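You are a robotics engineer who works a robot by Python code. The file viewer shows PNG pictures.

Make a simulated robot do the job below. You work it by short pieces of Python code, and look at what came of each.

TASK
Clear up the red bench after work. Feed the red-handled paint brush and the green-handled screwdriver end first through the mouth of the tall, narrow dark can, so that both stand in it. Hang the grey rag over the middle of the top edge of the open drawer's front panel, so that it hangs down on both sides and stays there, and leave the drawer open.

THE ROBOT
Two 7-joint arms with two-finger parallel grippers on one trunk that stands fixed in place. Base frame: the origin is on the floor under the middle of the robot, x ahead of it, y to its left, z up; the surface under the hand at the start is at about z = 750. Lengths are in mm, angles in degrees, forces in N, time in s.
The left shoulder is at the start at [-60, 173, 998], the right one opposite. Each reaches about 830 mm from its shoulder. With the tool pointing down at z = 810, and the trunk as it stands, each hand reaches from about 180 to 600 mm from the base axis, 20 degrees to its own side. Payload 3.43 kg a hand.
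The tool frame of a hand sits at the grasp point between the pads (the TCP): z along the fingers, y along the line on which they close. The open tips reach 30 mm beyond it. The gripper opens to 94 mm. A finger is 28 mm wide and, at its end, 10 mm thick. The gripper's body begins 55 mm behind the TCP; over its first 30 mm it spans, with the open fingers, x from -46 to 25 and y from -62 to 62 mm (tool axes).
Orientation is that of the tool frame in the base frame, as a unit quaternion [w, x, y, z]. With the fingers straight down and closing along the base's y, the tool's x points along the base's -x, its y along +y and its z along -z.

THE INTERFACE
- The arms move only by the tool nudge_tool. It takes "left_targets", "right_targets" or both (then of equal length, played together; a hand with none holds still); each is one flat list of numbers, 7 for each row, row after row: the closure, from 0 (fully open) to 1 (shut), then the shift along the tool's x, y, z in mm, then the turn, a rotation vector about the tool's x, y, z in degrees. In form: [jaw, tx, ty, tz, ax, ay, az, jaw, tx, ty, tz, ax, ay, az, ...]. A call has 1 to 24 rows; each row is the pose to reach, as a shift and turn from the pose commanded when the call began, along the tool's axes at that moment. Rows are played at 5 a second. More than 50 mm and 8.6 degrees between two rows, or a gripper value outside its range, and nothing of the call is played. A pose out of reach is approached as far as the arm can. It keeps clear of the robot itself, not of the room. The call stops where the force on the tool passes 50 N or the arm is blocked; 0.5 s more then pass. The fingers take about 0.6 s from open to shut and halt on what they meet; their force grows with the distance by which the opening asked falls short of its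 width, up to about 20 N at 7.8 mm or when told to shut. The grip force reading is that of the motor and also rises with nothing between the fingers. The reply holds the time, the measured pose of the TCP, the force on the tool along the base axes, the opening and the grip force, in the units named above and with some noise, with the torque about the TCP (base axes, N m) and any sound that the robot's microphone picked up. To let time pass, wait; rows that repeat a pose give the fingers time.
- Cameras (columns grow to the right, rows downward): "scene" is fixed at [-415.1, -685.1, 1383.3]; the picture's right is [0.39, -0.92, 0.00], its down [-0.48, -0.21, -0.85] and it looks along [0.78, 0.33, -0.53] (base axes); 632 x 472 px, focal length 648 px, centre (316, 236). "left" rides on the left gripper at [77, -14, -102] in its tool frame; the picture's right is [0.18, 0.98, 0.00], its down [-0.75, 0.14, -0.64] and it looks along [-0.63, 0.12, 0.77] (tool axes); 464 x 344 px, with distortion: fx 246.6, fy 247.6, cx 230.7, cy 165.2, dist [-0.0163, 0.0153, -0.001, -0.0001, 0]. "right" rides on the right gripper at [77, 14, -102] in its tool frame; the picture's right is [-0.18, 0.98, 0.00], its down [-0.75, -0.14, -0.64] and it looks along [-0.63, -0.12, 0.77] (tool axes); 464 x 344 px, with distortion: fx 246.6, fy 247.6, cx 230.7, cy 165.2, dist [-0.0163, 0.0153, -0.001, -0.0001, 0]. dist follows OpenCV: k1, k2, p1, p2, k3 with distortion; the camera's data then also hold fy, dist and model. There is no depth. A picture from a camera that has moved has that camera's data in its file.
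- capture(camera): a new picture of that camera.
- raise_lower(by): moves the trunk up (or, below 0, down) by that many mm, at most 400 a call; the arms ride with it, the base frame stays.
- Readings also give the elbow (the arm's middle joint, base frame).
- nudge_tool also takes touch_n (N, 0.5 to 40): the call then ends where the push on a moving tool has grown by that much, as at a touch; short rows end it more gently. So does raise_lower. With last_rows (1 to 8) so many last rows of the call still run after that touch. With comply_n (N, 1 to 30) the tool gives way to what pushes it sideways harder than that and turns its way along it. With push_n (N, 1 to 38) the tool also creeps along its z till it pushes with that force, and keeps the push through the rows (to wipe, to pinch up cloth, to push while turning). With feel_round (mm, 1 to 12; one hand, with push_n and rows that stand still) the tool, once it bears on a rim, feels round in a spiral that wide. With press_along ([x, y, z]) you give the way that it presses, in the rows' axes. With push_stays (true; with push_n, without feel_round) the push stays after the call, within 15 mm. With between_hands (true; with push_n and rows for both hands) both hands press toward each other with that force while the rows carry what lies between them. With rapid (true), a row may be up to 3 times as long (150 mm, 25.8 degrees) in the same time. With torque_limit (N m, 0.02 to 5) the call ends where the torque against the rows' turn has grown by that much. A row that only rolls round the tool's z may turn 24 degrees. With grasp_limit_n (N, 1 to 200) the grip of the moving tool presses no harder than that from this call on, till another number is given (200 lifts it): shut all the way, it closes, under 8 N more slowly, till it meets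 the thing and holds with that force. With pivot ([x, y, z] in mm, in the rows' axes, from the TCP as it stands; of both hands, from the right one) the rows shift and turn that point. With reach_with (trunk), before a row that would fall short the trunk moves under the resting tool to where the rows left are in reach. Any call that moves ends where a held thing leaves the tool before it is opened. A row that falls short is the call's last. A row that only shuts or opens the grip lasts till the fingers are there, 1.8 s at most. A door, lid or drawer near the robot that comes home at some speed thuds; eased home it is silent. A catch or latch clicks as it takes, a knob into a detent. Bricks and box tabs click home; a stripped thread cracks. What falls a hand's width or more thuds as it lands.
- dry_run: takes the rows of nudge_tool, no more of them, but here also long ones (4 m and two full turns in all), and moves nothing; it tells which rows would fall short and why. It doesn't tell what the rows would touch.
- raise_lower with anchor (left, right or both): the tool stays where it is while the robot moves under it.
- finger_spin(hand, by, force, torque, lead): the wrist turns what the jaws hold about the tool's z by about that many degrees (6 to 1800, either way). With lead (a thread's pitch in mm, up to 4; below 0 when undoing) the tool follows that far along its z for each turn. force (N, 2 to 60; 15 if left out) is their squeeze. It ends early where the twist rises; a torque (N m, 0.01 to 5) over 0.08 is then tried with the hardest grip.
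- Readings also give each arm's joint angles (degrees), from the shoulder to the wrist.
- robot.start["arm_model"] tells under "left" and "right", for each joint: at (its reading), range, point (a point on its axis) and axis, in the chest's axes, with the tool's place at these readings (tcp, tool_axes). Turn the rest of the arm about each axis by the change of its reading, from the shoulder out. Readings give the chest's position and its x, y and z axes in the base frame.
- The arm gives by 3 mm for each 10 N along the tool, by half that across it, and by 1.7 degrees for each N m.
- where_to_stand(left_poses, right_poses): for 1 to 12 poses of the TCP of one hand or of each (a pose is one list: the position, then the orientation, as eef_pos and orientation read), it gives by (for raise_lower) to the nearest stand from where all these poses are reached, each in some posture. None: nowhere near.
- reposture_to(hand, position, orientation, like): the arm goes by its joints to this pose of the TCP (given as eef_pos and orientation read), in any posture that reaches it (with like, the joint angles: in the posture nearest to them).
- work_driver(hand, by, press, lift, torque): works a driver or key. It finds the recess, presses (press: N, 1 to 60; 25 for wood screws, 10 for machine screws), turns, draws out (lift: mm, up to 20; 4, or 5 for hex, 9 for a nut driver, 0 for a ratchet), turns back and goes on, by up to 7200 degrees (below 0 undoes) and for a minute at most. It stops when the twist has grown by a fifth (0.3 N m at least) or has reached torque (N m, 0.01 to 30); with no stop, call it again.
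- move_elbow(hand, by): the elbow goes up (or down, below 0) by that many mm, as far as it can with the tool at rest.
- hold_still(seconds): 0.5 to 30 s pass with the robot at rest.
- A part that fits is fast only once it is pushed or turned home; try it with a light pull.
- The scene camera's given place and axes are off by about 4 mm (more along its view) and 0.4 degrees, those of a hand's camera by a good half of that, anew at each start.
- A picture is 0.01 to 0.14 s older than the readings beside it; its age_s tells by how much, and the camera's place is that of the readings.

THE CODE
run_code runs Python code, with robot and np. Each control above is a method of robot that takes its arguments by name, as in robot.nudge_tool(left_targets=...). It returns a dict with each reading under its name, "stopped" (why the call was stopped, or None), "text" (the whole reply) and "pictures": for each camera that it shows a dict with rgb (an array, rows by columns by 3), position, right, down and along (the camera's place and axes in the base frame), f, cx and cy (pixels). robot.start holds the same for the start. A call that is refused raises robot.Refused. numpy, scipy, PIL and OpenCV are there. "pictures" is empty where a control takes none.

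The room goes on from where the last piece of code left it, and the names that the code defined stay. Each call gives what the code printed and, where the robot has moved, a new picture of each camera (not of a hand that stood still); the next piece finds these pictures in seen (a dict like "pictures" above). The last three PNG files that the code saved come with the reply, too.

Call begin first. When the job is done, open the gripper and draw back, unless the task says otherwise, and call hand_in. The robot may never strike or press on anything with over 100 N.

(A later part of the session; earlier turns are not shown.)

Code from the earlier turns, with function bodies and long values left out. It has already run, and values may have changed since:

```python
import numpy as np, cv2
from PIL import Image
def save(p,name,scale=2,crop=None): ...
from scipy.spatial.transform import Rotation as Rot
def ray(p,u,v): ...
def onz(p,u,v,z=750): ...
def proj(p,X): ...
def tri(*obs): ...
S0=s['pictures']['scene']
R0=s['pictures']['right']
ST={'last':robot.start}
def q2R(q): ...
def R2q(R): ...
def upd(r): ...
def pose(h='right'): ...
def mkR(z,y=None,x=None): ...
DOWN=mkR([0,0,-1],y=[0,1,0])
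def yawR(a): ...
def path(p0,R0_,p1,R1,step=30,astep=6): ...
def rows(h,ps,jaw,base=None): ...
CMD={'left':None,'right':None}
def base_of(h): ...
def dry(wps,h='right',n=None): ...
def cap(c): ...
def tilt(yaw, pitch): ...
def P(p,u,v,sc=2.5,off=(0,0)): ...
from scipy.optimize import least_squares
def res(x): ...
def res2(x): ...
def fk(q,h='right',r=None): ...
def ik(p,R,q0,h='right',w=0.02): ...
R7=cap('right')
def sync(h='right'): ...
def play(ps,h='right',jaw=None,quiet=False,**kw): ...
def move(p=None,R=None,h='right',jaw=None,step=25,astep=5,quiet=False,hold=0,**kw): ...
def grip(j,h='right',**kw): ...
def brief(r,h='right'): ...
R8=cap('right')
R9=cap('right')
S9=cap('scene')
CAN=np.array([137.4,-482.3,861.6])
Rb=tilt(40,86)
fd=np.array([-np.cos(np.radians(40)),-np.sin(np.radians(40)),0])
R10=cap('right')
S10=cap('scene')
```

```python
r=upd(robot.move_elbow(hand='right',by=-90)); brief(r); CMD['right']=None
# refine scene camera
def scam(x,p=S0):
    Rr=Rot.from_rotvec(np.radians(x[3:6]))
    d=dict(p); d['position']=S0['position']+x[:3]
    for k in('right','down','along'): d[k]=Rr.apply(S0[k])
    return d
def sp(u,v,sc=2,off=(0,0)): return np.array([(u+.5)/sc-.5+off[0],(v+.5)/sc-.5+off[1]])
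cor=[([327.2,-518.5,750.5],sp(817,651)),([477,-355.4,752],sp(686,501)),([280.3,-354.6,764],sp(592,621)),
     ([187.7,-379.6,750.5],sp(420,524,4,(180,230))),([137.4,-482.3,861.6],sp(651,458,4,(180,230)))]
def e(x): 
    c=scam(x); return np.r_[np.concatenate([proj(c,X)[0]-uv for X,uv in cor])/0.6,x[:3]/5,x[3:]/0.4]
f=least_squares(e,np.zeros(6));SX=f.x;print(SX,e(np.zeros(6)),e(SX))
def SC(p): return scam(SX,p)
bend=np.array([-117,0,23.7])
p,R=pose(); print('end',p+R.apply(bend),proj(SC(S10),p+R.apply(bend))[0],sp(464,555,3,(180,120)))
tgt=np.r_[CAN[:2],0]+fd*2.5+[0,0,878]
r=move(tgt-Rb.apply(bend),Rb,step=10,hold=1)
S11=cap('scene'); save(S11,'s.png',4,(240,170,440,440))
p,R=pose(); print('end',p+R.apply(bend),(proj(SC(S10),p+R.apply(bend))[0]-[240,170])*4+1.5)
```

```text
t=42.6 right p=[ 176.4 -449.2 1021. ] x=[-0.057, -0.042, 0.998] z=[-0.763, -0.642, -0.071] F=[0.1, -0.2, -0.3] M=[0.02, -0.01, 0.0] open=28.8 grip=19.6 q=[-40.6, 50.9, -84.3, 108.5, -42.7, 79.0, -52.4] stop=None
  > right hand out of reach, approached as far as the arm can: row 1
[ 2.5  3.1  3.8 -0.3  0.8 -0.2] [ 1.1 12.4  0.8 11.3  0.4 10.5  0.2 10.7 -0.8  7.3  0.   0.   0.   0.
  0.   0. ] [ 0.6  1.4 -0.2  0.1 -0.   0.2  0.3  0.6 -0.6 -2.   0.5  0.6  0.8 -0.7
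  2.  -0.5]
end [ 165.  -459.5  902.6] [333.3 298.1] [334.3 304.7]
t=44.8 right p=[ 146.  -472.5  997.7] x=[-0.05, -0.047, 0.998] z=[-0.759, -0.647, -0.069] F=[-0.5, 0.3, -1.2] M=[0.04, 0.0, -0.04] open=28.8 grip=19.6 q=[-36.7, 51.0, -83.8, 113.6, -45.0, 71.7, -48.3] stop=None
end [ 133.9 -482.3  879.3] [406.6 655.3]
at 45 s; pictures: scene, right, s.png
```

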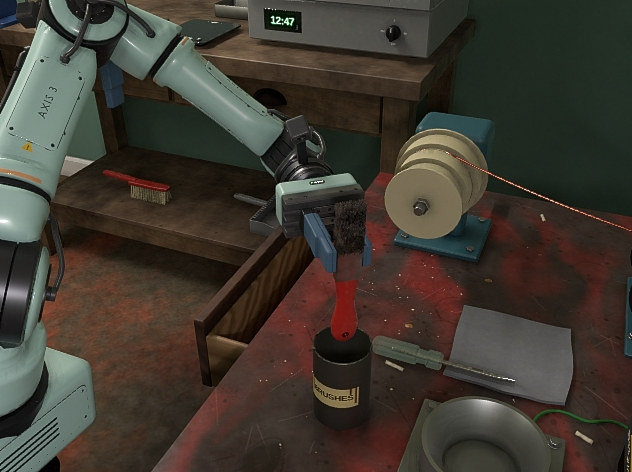

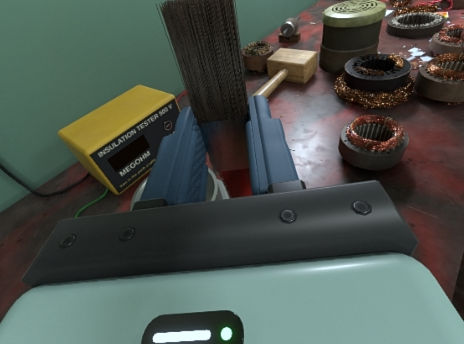

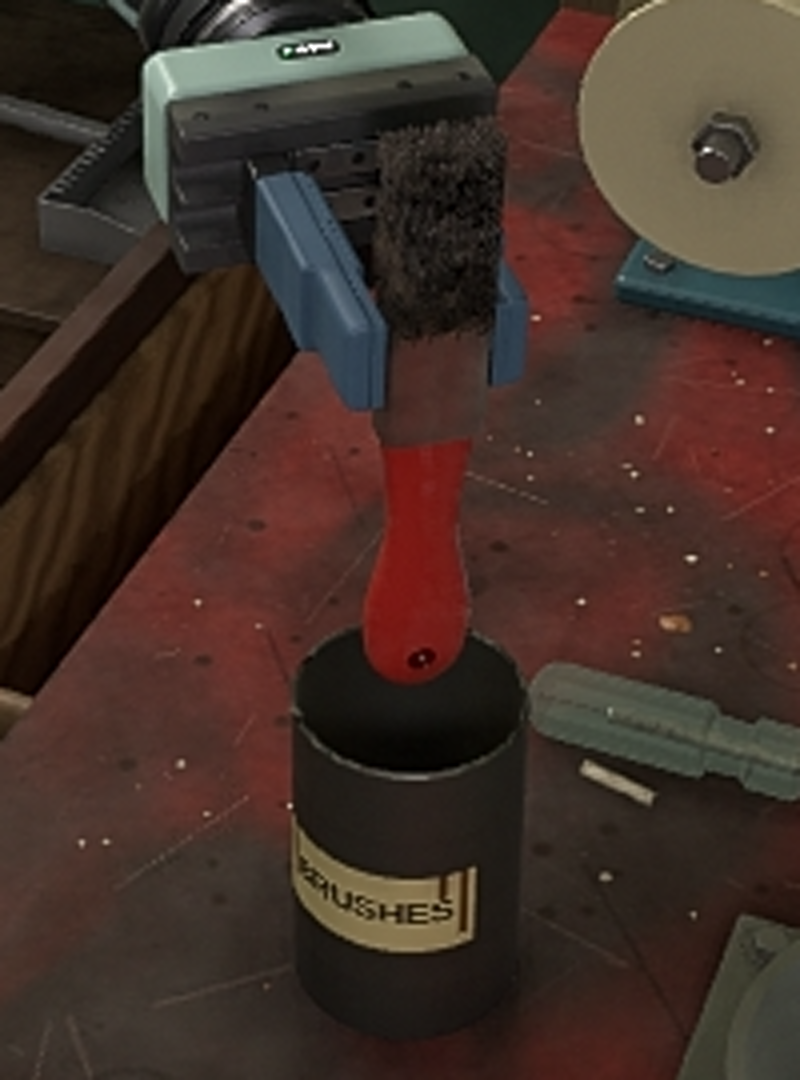

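```python
def overlay(p,pts,name,scale=4,crop=None):
    im=np.asarray(p['rgb']).astype(np.uint8)
    off=np.array(crop[:2]) if crop else np.zeros(2)
    if crop: im=im[crop[1]:crop[3],crop[0]:crop[2]]
    im=cv2.resize(im,None,fx=scale,fy=scale,interpolation=cv2.INTER_CUBIC).copy()
    if len(pts):
      for uv in proj(p,pts):
        c=(uv-off+.5)*scale-.5
        if np.all(np.abs(c)<1e5): cv2.circle(im,(int(round(c[0])),int(round(c[1]))),2,(255,255,0),-1)
    Image.fromarray(im).save(name)
def tips(op=None,h='right'):
    p,R=pose(h); op=op or ST['last'][h+'_opening']
    return [p+R.apply([sx*14,sy*(op/2+t),30]) for sx in(-1,1) for sy in(-1,1) for t in(0,10)]
rimpts=[CAN+35*np.array([np.cos(a),np.sin(a),0]) for a in np.linspace(0,2*np.pi,16,endpoint=False)]
p0=CMD['right'][0]
r=move([p0[0]+0.5,p0[1]-1,925],Rb,step=5,touch_n=2)
S12=cap('scene'); overlay(SC(S12),tips()+rimpts,'s.png',4,(240,200,440,440))
R12=cap('right'); overlay(R12,rimpts+tips(),'r.png',2.5)
```

```text
t=48.4 right p=[ 146.7 -474.   925.9] x=[-0.05, -0.048, 0.998] z=[-0.762, -0.644, -0.069] F=[1.0, -0.5, 0.1] M=[0.01, -0.02, -0.03] open=28.8 grip=20.4 q=[-27.8, 57.9, -74.6, 112.5, -40.7, 67.3, -41.7] stop=None
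at 48 s; pictures: scene, right, s.png, r.png
```

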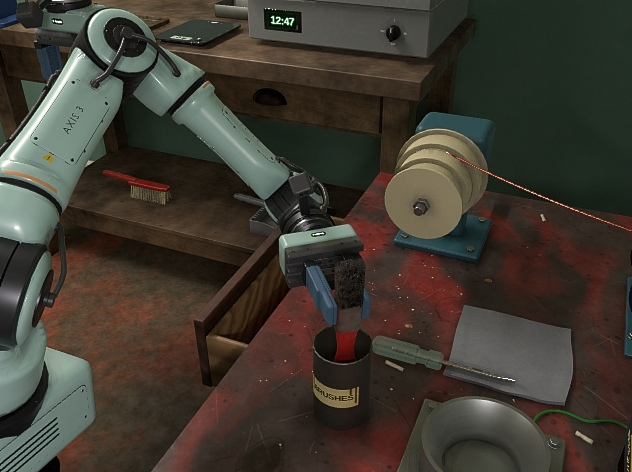

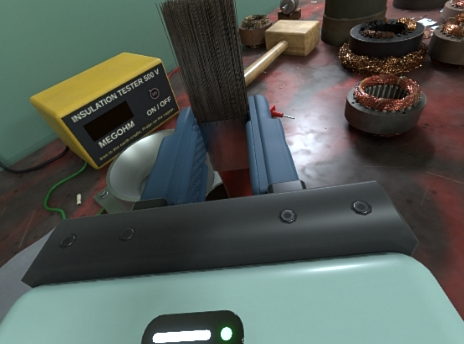

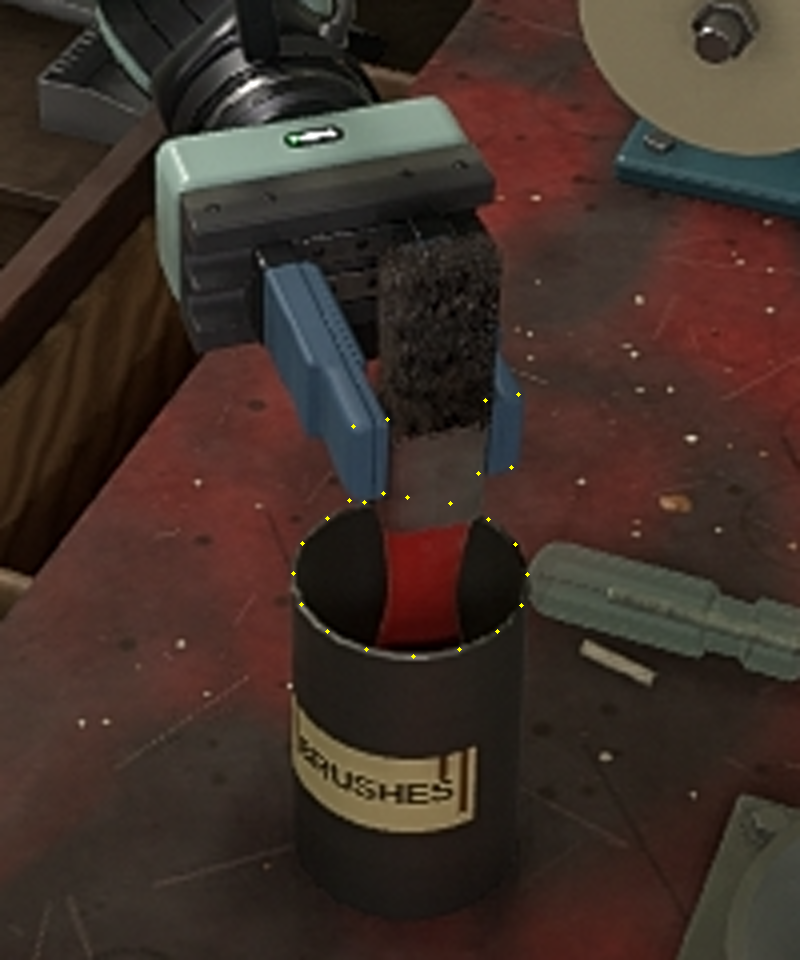

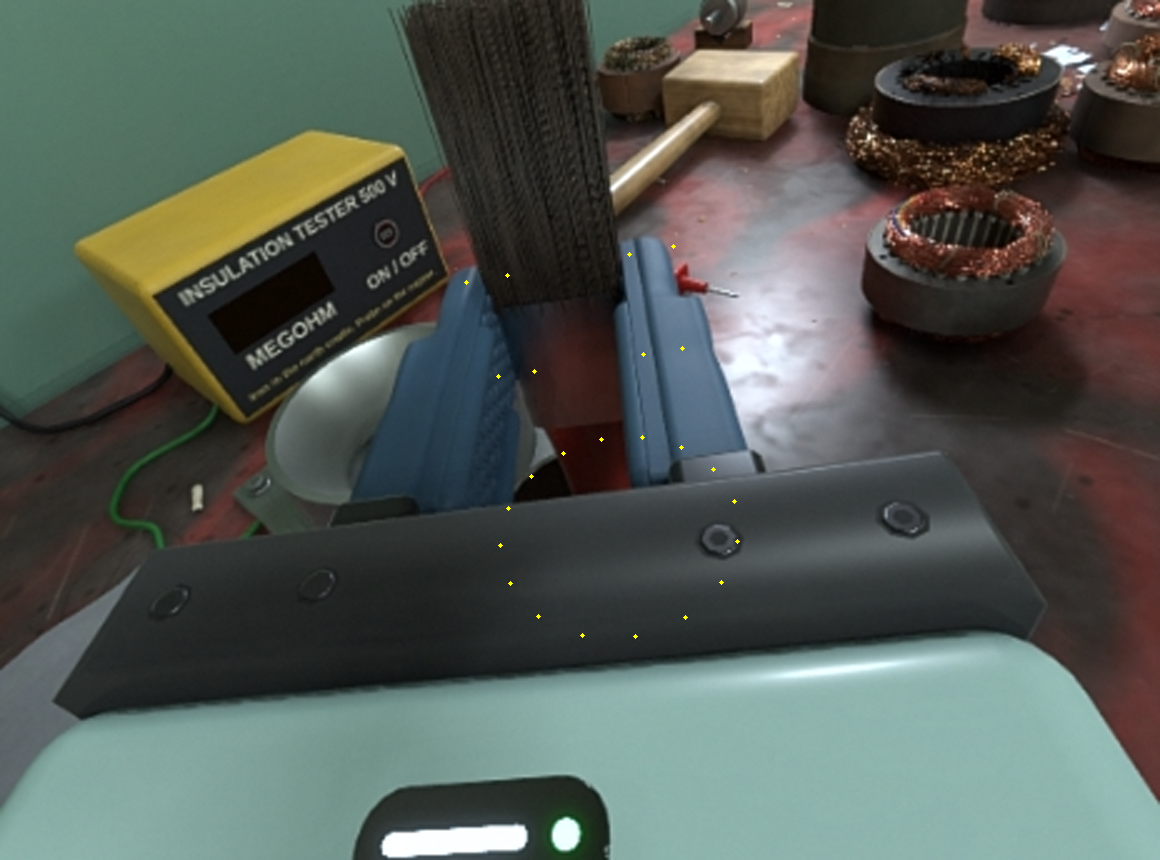

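```python
p0=CMD['right'][0]
r=move([p0[0],p0[1],880],Rb,step=3,touch_n=2,hold=1)
S13=cap('scene'); overlay(SC(S13),[],'s.png',4,(240,230,440,440))
```

```text
t=51.9 right p=[ 146.9 -474.2  880.2] x=[-0.05, -0.047, 0.998] z=[-0.761, -0.645, -0.069] F=[0.2, -0.4, -1.3] M=[0.02, -0.01, 0.0] open=28.7 grip=20.2 q=[-22.8, 63.7, -69.9, 110.3, -37.3, 64.8, -38.8] stop=None
at 52 s; pictures: scene, right, s.png
```

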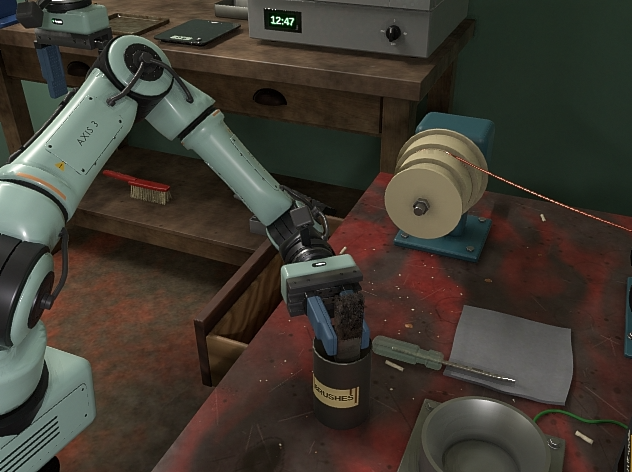

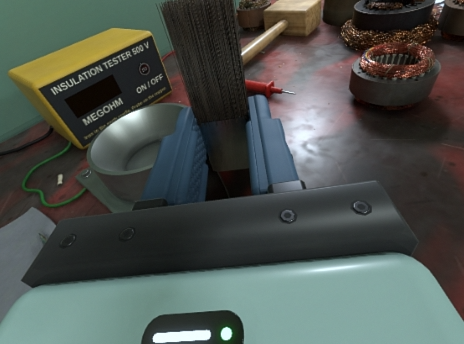

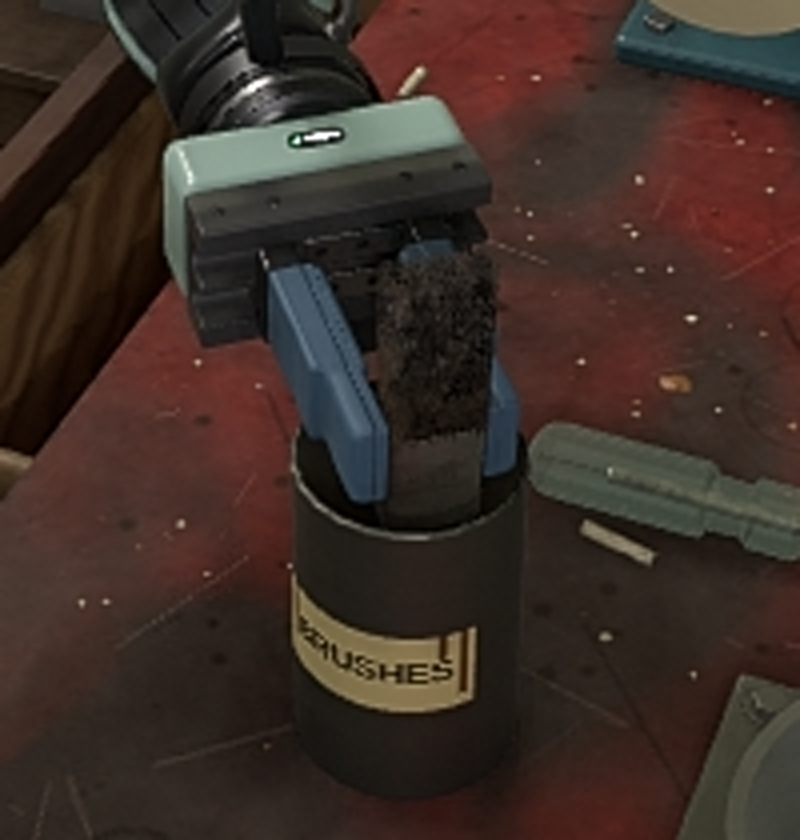

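```python
c=CMD['right']
r=play([c]*6,jaw=[0.72,0.66,0.63,0.6,0.56,0.56])
r=upd(robot.hold_still(seconds=1.0)); brief(r)
S14=cap('scene'); overlay(SC(S14),[],'s.png',4,(240,230,440,440))
```

```text
t=53.8 right p=[ 146.9 -474.3  880. ] x=[-0.053, -0.049, 0.997] z=[-0.762, -0.644, -0.072] F=[0.0, -0.6, 0.2] M=[-0.05, -0.01, -0.01] open=41.1 grip=0.0 q=[-22.7, 63.7, -69.9, 110.2, -37.3, 64.8, -38.7] stop=None
t=54.8 right p=[ 146.9 -474.2  880. ] x=[-0.053, -0.049, 0.997] z=[-0.762, -0.644, -0.072] F=[-0.2, 0.5, -0.7] M=[-0.01, 0.01, -0.03] open=41.1 grip=0.1 q=[-22.7, 63.7, -69.9, 110.2, -37.3, 64.8, -38.7] stop=None
at 55 s; pictures: scene, right, s.png
```

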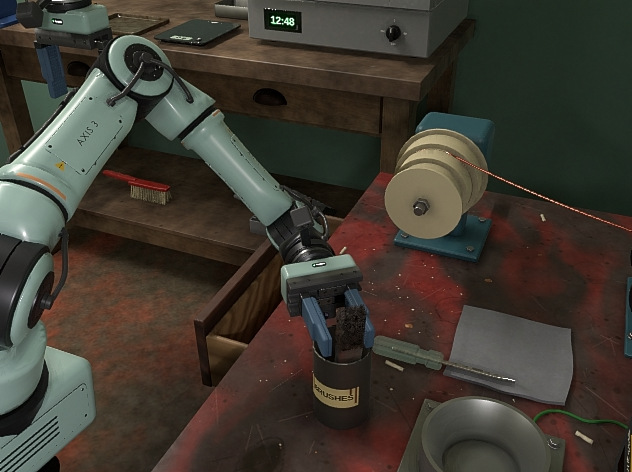

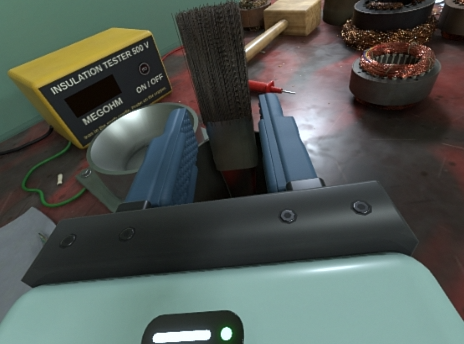

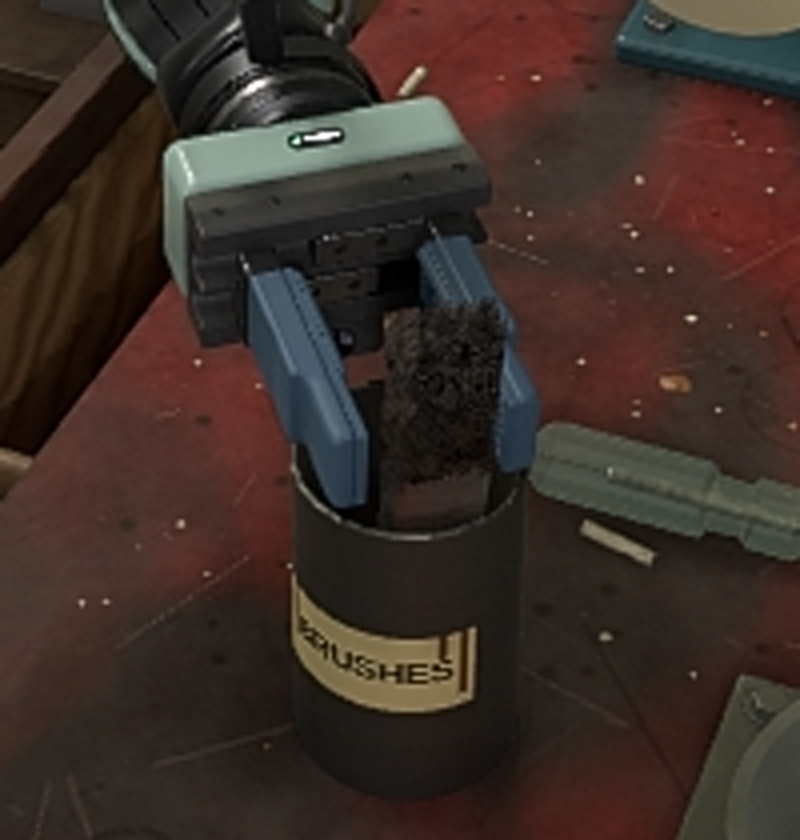

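```python
p0=CMD['right'][0]
r=move(p0-fd*25+[0,0,8],Rb,step=5,quiet=True)
r=move(p0-fd*60+[0,0,50],Rb,step=15,quiet=True)
r=move([205,-440,1000],tilt(35,70),quiet=True)
r=move([175,-470,1010],tilt(20,28))
R15=cap('right'); overlay(R15,rimpts,'r.png',2.5)
```

```text
t=61.6 right p=[ 174.2 -470.7 1010.7] x=[-0.83, -0.304, 0.468] z=[-0.441, -0.157, -0.884] F=[-0.1, 0.6, -0.5] M=[0.0, 0.01, -0.01] open=41.1 grip=0.2 q=[-53.3, 12.0, -94.3, 97.9, -22.3, 79.0, -53.3] stop=None
at 62 s; pictures: scene, right, r.png
```

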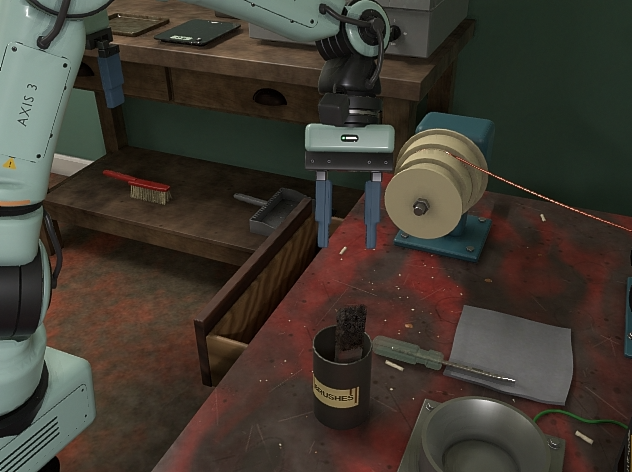

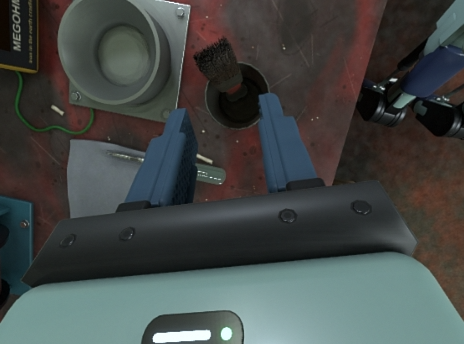

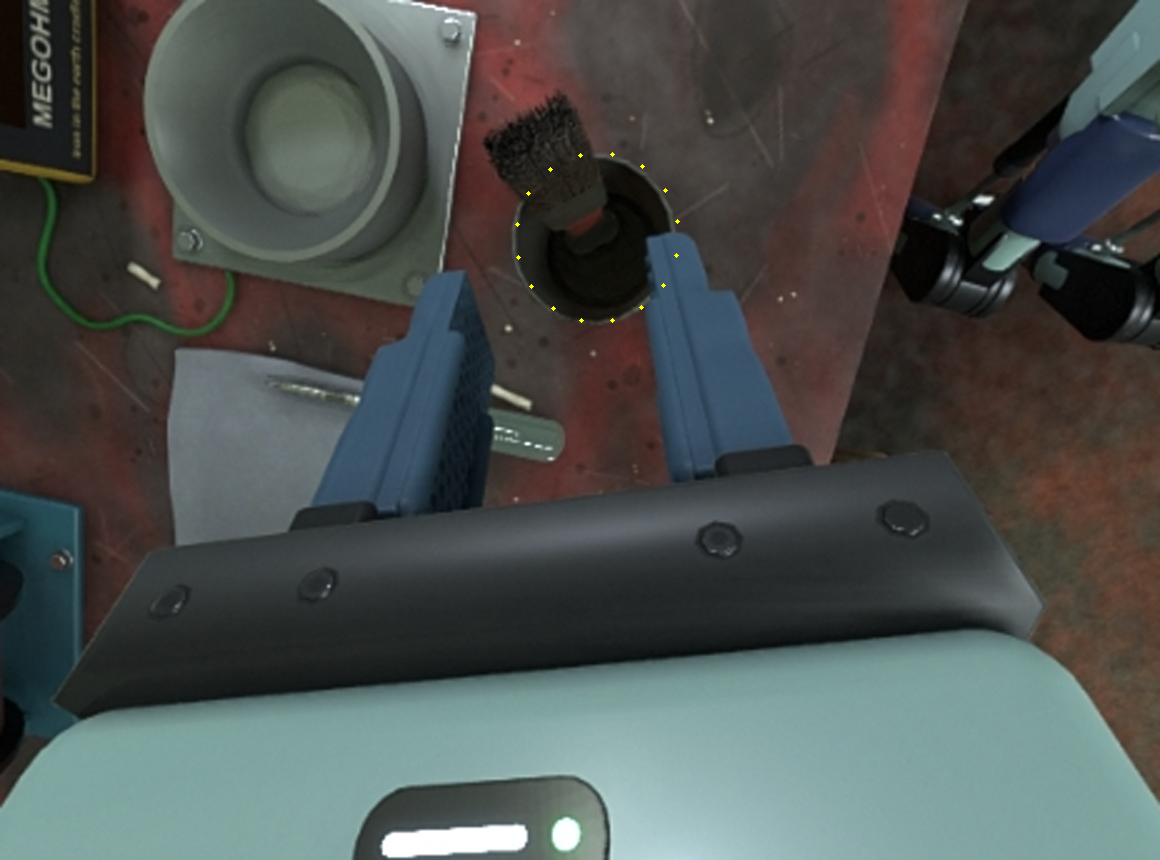

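```python
print('elbow',ST['last']['right_elbow'])
print('brush bottom',onz(*P(R15,593,240),z=760))
r=move([250,-470,1000],tilt(0,10),quiet=True)
r=upd(robot.move_elbow(hand='right',by=120)); brief(r); CMD['right']=None; print(r['right_elbow'])
dry([([256,-510,950],tilt(-45,5)),([256,-522,900],tilt(-90,0)),([256,-522,782],tilt(-90,0))])
```

```text
elbow [50.8, -252.9, 1293.9]
brush bottom [ 133.1 -490.4  760. ]
t=63.8 right p=[ 250.2 -470.1 1000.3] x=[-0.984, -0.004, 0.177] z=[-0.177, -0.0, -0.984] F=[0.4, 0.4, -0.5] M=[0.01, -0.02, -0.02] open=41.1 grip=0.1 q=[-30.2, 16.3, -77.5, 87.0, 0.5, 76.2, -45.0] stop=None
  > right hand out of reach, approached as far as the arm can: row 1
[84.2, -263.2, 1274.7]
every row is in reach
at 64 s; pictures: scene, right
```

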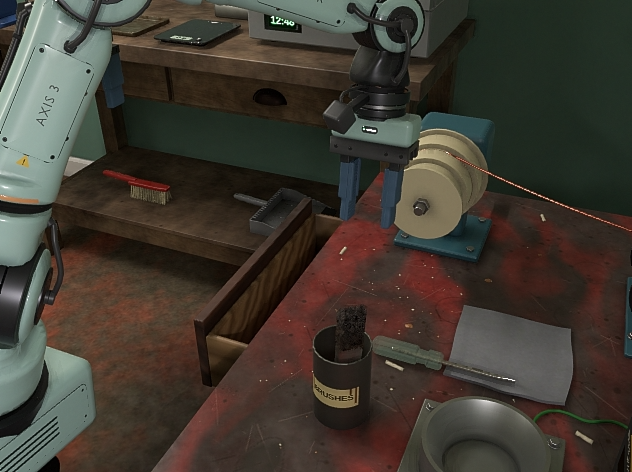

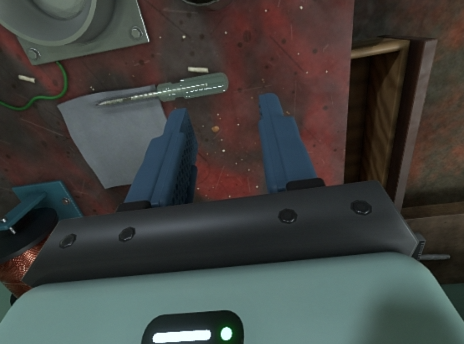

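```python
R16=seen['right']
r=move([262,-500,1000],tilt(-90,0),jaw=0.42,astep=7)
r=move([260,-522,880],tilt(-90,0),step=20,hold=1)
R17=cap('right'); overlay(R17,[],'r17.png',2.5); overlay(R16,[],'r16.png',2.5)
```

```text
t=67.5 right p=[ 260.8 -499.8 1000.4] x=[0.003, 1.0, 0.003] z=[0.003, 0.003, -1.0] F=[-0.2, -0.3, 0.5] M=[0.01, 0.04, 0.0] open=54.4 grip=0.0 q=[-27.4, 28.9, -96.0, 85.7, 28.7, 75.0, 22.9] stop=None
t=69.4 right p=[ 259.8 -520.7  879.7] x=[0.003, 1.0, 0.006] z=[0.003, 0.006, -1.0] F=[0.1, 1.2, -0.3] M=[-0.01, 0.0, -0.02] open=54.4 grip=0.0 q=[-9.7, 35.4, -79.1, 92.5, 37.8, 60.2, 14.8] stop=None
at 69 s; pictures: scene, right, r17.png, r16.png
```

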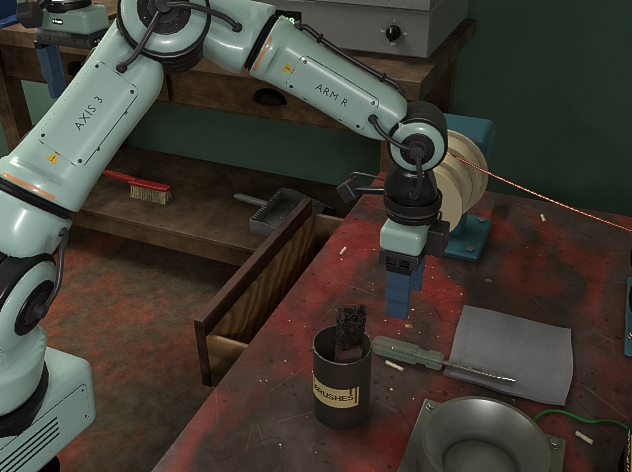

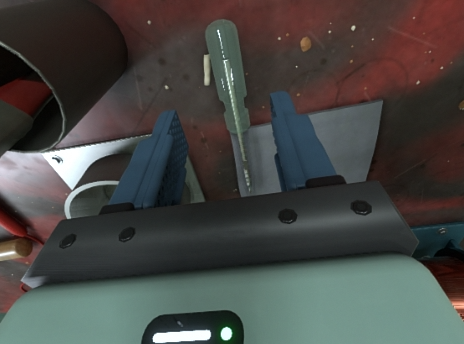

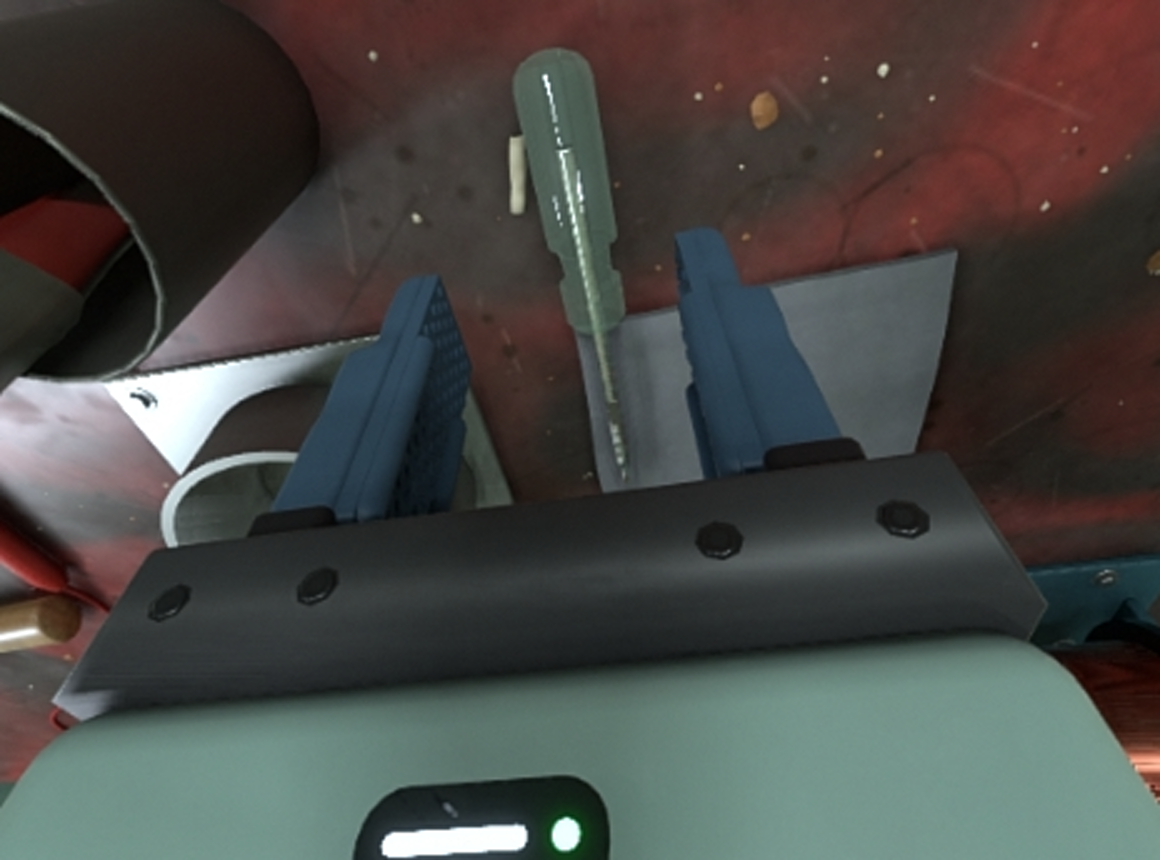

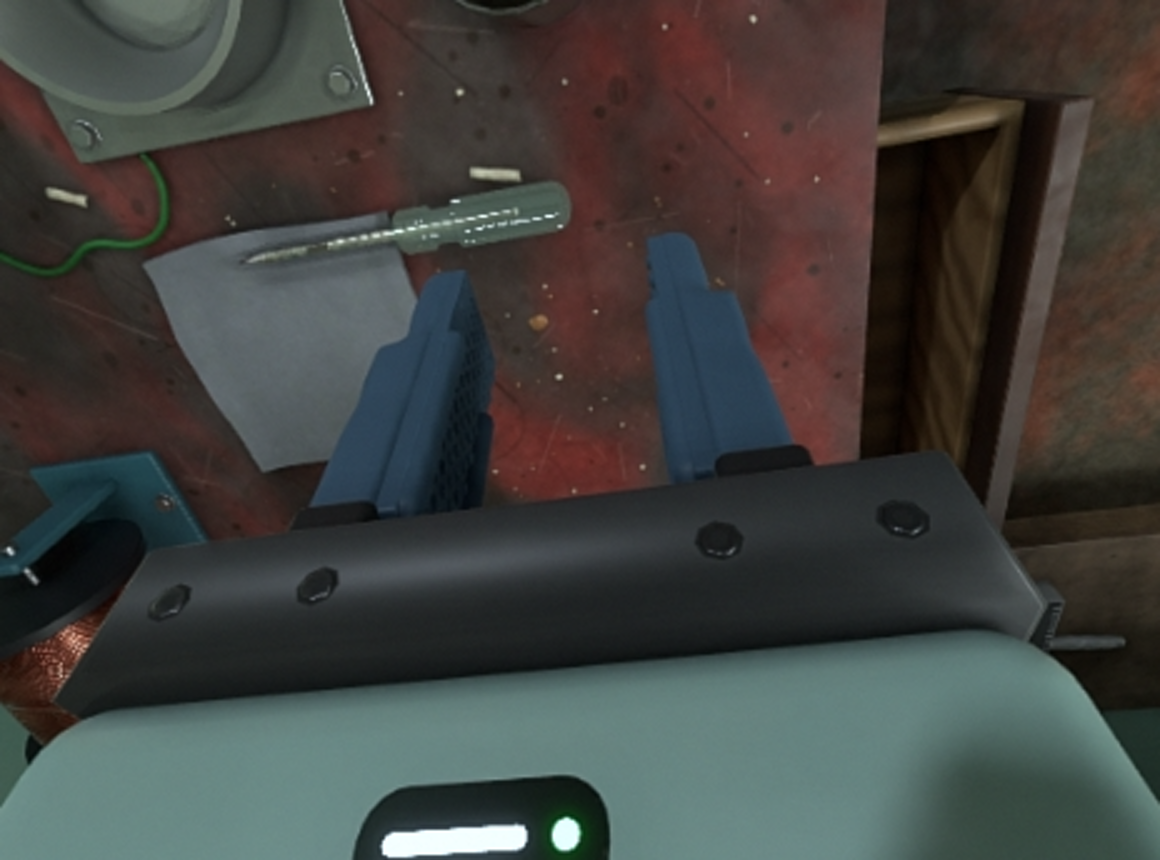

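```python
print('tip',tri(P(R16,240,263),P(R17,624,478),P(R0,181,113),P(R9,14,337)))
print('shaft end in handle',tri(P(R17,565,150),P(R9,316,282),P(R7,287,389)))
print('collar',tri(P(R16,392,236),P(R17,598,325),P(R9,176,305)))
for a in [(553,49),(515,90),(594,80),(549,252),(617,240),(560,290),(624,300)]: print(a,onz(*P(R17,*a),z=763))
print('end',onz(*P(R16,571,204),z=763))
print('chip',tri(P(R16,471,173),P(R17,518,212)),tri(P(R16,520,176),P(R17,516,138)))
print('rag corner x+ y+',tri(P(R17,957,250),P(R0,411,286),P(R9,320,491)))
print('rag corner x+ y-',tri(P(R16,264,472),P(R0,229,320),P(R9,114,522)))
print('rag corner x- y-',tri(P(R16,143,264),P(R0,89,117),P(R15,177,350)))
print('rag corner x- y+',tri(P(R16,386,212),P(R0,311,60),P(R9,170,278)))
```

```text
tip (array([ 256.2, -681.1,  760.4]), [2.1, 6.2, 1.7, 2.5])
shaft end in handle (array([ 255.8, -510. ,  765.2]), [2.3, 1.1, 1.2])
collar (array([ 256.4, -586. ,  760.5]), [2.4, 4.6, 2.6])
(553, 49) [ 258.9 -478.2  763. ]
(515, 90) [ 244.4 -487.2  763. ]
(594, 80) [ 270.  -489.1  763. ]
(549, 252) [ 243.2 -543.8  763. ]
(617, 240) [ 269.4 -543.9  763. ]
(560, 290) [ 244.  -560.4  763. ]
(624, 300) [ 268.4 -569.5  763. ]
end [ 257.6 -483.3  763. ]
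chip (array([ 233.3, -535.5,  745.1]), [2.4, 2.4]) (array([ 239.6, -507.9,  747.6]), [2.4, 2.4])
rag corner x+ y+ (array([ 403.6, -583.2,  751.8]), [4.4, 2.5, 2.0])
rag corner x+ y- (array([ 404.2, -738.1,  756. ]), [0.4, 1.2, 0.8])
rag corner x- y- (array([ 248.3, -741.7,  761.8]), [0.8, 0.5, 1.3])
rag corner x- y+ (array([ 245.7, -591.4,  751. ]), [0.5, 0.8, 0.3])
at 69 s; pictures: none, as the robot has not moved
```

```python
Rs=tilt(-90,0)
r=move([257,-520,815],Rs,step=12,quiet=True)
r=move([257,-520,783],Rs,step=4,touch_n=3,hold=1)
R18=cap('right'); overlay(R18,[[256.6,-510,763],[256.6,-586,763],[256.6,-679,762]],'r.png',2.5)
```

```text
t=73.2 right p=[ 257.8 -520.2  782.6] x=[0.003, 1.0, 0.006] z=[0.003, 0.006, -1.0] F=[-0.3, -0.8, 0.7] M=[-0.01, 0.02, 0.0] open=54.4 grip=0.1 q=[0.5, 43.0, -67.7, 95.6, 47.4, 49.7, 8.1] stop=None
at 73 s; pictures: scene, right, r.png
```

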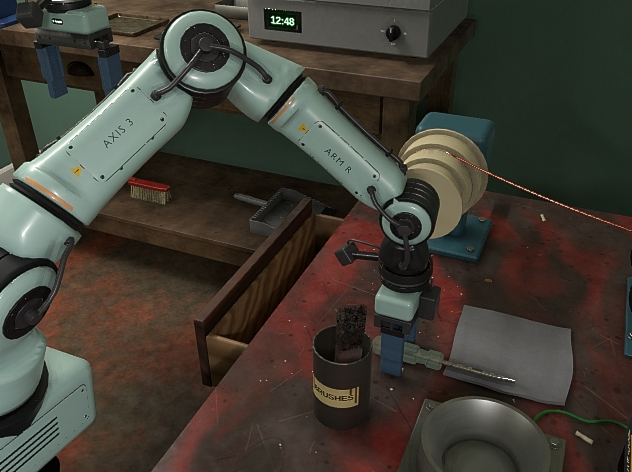

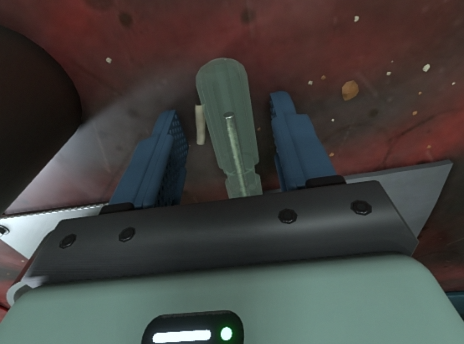

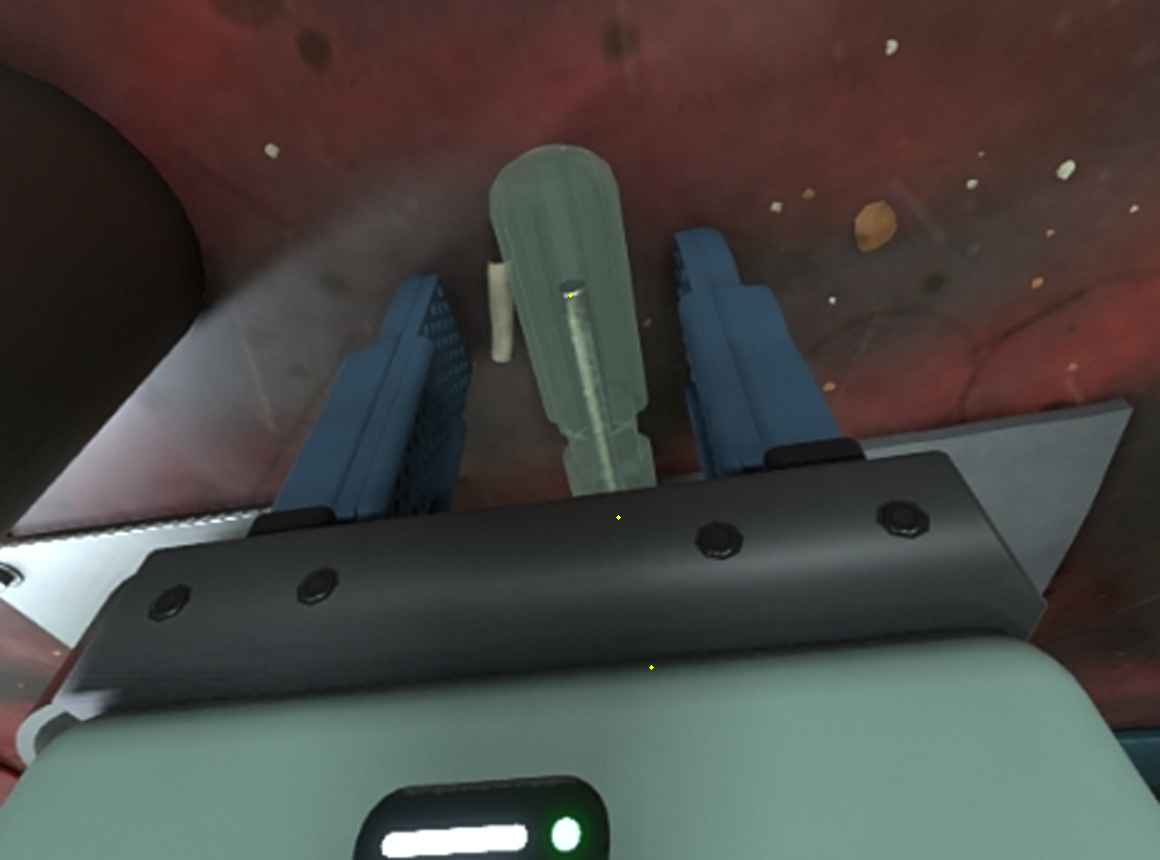

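```python
r=move([256.5,-520,784.5],Rs,quiet=True)
c=CMD['right']
r=play([c]*6,jaw=[0.55,0.65,0.75,1,1,1])
gp=pose()
r=move([258,-520,810],Rs,step=5)
R19=cap('right'); overlay(R19,[],'r.png',2)
r=move([265,-510,900],Rs,step=15)
S19=cap('scene'); overlay(S19,[],'s.png',3,(300,180,600,440))
```

```text
t=75.3 right p=[ 256.5 -520.1  784.6] x=[-0.0, 1.0, 0.006] z=[0.003, 0.006, -1.0] F=[0.3, 0.5, 0.9] M=[-0.02, -0.03, 0.03] open=26.1 grip=20.3 q=[0.3, 42.8, -67.9, 95.7, 47.1, 49.8, 8.2] stop=None
t=77.0 right p=[ 256.5 -519.4  809.7] x=[-0.0, 1.0, 0.006] z=[0.003, 0.006, -1.0] F=[-0.1, 0.4, -0.7] M=[0.01, -0.01, 0.02] open=26.1 grip=19.8 q=[-2.4, 40.4, -70.7, 95.5, 44.3, 52.1, 10.1] stop=None
t=78.9 right p=[ 263.3 -508.4  899.2] x=[-0.0, 1.0, 0.006] z=[0.003, 0.006, -1.0] F=[-1.3, 0.0, -1.3] M=[-0.01, 0.01, 0.03] open=26.1 grip=19.9 q=[-14.7, 33.9, -82.4, 92.9, 35.5, 61.8, 17.4] stop=None
at 79 s; pictures: scene, right, r.png, s.png
```

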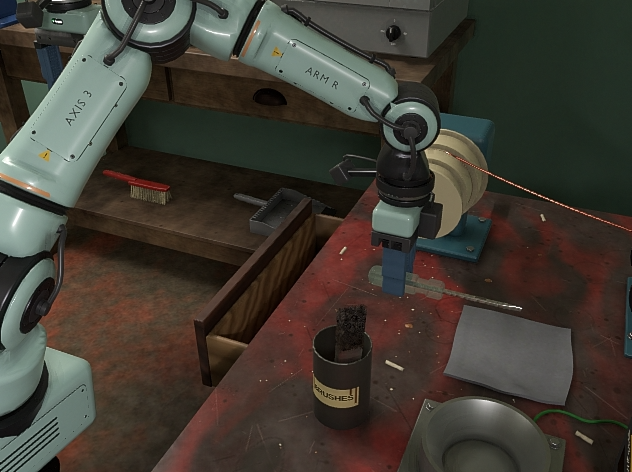

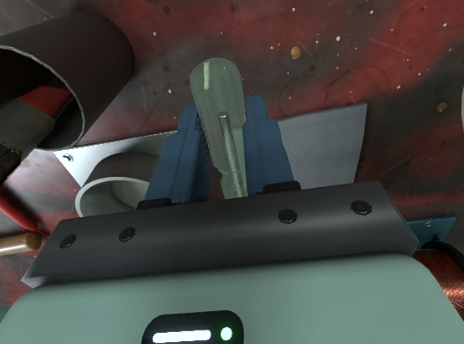

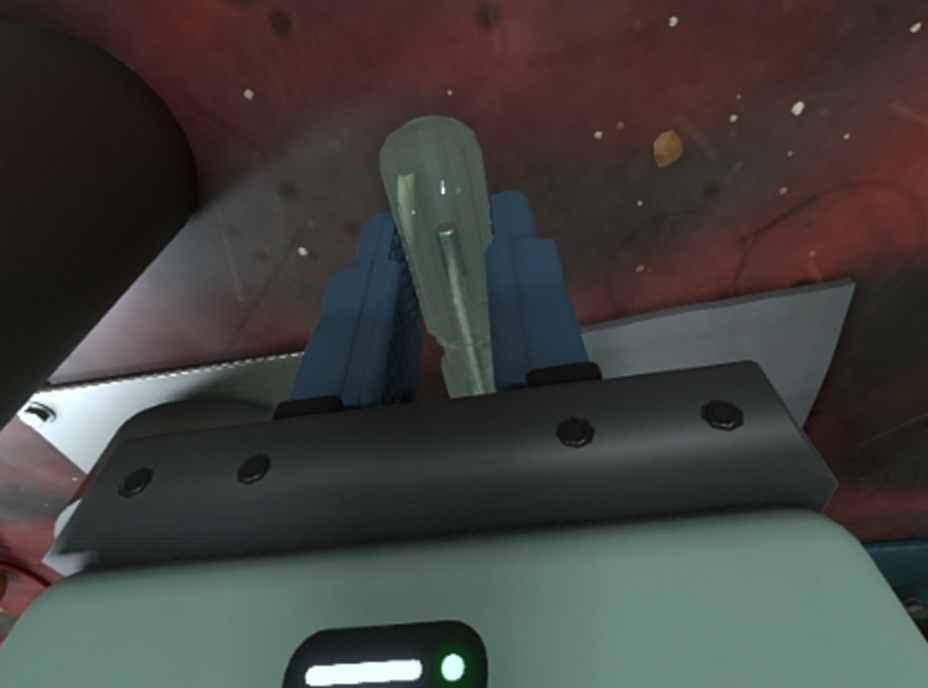

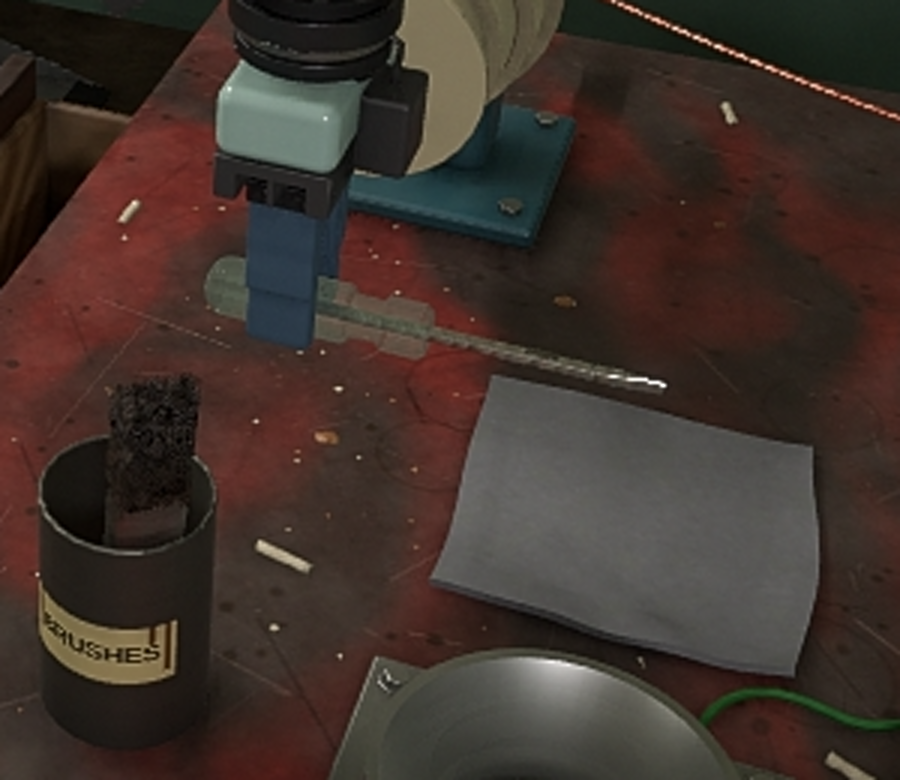

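```python
def onplane(p,u,v,X0,n):
    o,d=ray(p,u,v); return o+d*((X0-o)@n)/(d@n)
p,R=pose()
X=onplane(*P(SC(S19),666,385,3,(300,180)),p,R.apply([0,1,0])); print('tip in tool',R.inv().apply(X-p))
Rd=tilt(40,90)
wp=[([265,-480,1040],tilt(-80,0)),([255,-440,1060],tilt(0,10)),([225,-430,1070],tilt(30,55)),([190,-440,1065],Rd)]
dry(wp+[([165,-460,1040],Rd),([165,-460,910],Rd)])
for w in wp: r=move(*w,astep=6)
S20=cap('scene'); overlay(S20,[],'s.png',4,(240,130,440,440))
```

```text
tip in tool [-162.8    0.    17.7]
every row is in reach
t=80.6 right p=[ 263.2 -479.6 1038.9] x=[-0.168, 0.986, 0.001] z=[0.001, 0.002, -1.0] F=[-0.1, -0.1, -0.6] M=[0.02, 0.01, 0.04] open=26.1 grip=19.7 q=[-37.2, 25.9, -101.5, 83.8, 23.7, 79.1, 18.4] stop=None
t=84.0 right p=[ 255.1 -440.1 1059.1] x=[-0.985, 0.004, 0.175] z=[-0.175, 0.0, -0.985] F=[0.0, -0.5, -0.7] M=[0.01, 0.03, 0.0] open=26.1 grip=19.9 q=[-48.6, 12.8, -88.5, 82.5, -3.8, 85.8, -38.2] stop=None
t=86.2 right p=[ 224.4 -429.2 1069.7] x=[-0.5, -0.29, 0.816] z=[-0.708, -0.407, -0.578] F=[0.1, 0.0, -0.8] M=[-0.02, 0.01, -0.02] open=26.1 grip=20.1 q=[-43.0, 31.1, -81.2, 86.5, -29.2, 95.7, -60.1] stop=None
t=88.1 right p=[ 189.4 -439.6 1065.2] x=[0.001, -0.003, 1.0] z=[-0.768, -0.641, -0.001] F=[-0.4, 0.3, -0.1] M=[0.01, -0.01, 0.02] open=26.1 grip=19.2 q=[-43.4, 46.3, -83.5, 105.3, -49.1, 88.1, -54.0] stop=None
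at 88 s; pictures: scene, right, s.png
```

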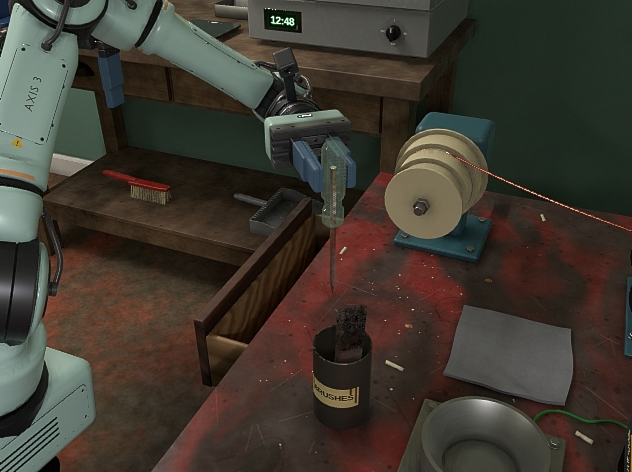

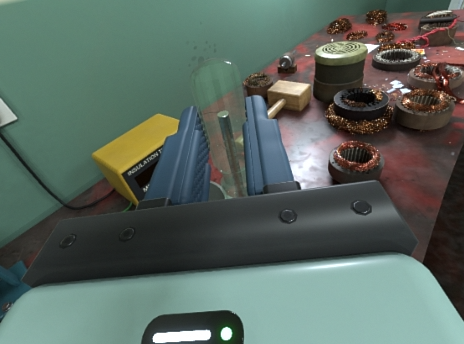

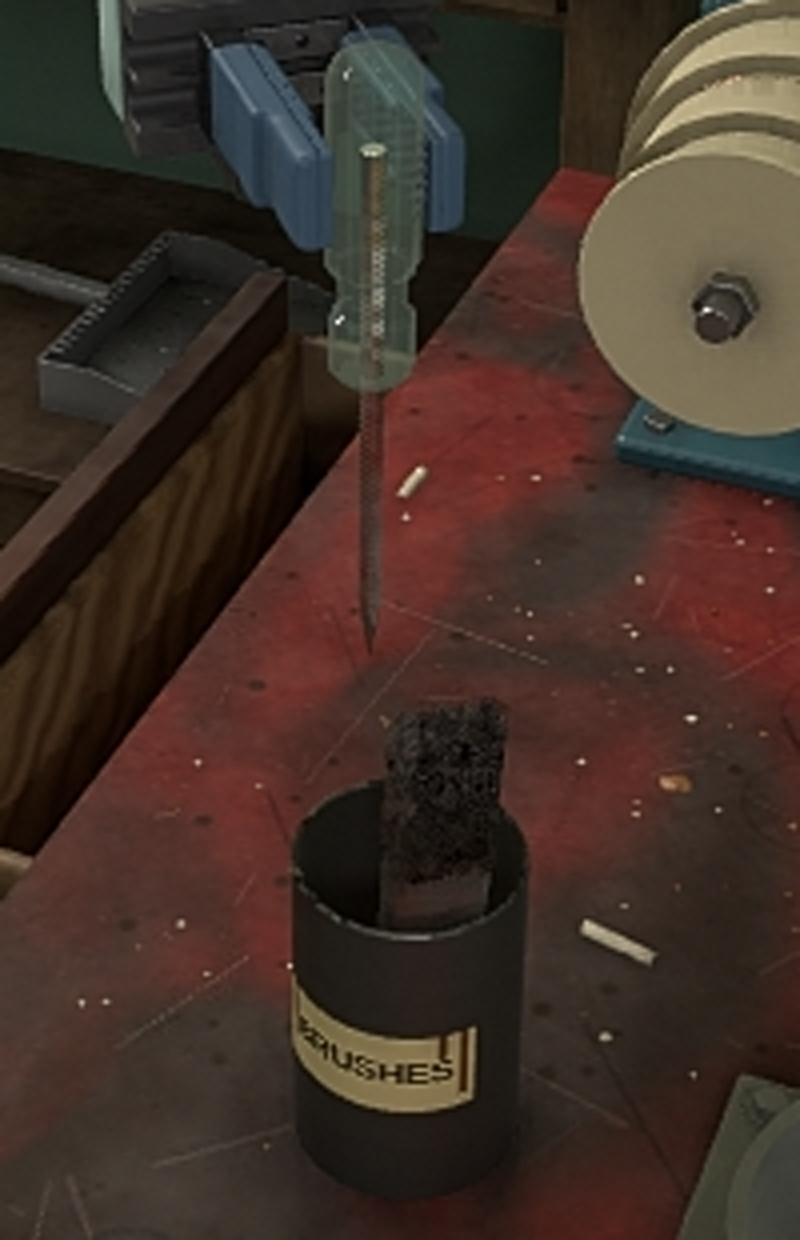

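```python
def tocam_tool(pic,pR):
    p,R=pR; d=dict(pic); d['position']=R.inv().apply(pic['position']-p)
    for k in('right','down','along'): d[k]=R.inv().apply(pic[k])
    return d
pR19=(np.array([263.3,-508.4,899.2]),mkR([0.003,0.006,-1],x=[0,1,0.006]))
stip,er=tri(P(tocam_tool(SC(S19),pR19),666,385,3,(300,180)),P(tocam_tool(SC(S20),pose()),370,654,4,(240,130))); print(stip,er)
Rd=tilt(40,92)
stip=np.array([stip[0],0.5*stip[1],0.5*(stip[2]+20)])
def at_tip(z,off=-11): return np.r_[CAN[:2],z]+fd*off-Rd.apply(stip)
r=move(at_tip(885),Rd,step=10)
r=move(at_tip(815),Rd,step=5,touch_n=2)
S21=cap('scene'); overlay(SC(S21),[],'s.png',4,(240,190,440,440))
R21=cap('right'); overlay(R21,rimpts,'r.png',2.5)
```

```text
[-163.8   -1.9   18. ] [1.7, 1.7]
t=89.4 right p=[ 161.8 -458.1 1047.5] x=[0.024, 0.016, 1.0] z=[-0.767, -0.641, 0.029] F=[-0.2, 0.5, -1.7] M=[0.0, 0.03, 0.01] open=26.1 grip=19.7 q=[-40.9, 46.7, -83.7, 110.5, -51.2, 83.2, -49.7] stop=None
t=92.7 right p=[ 161.6 -458.9  978.5] x=[0.024, 0.018, 1.0] z=[-0.767, -0.64, 0.029] F=[0.5, -0.1, -0.5] M=[0.03, -0.04, 0.03] open=26.1 grip=19.8 q=[-32.3, 54.1, -75.8, 110.9, -45.7, 77.9, -43.3] stop=None
at 93 s; pictures: scene, right, s.png, r.png
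```

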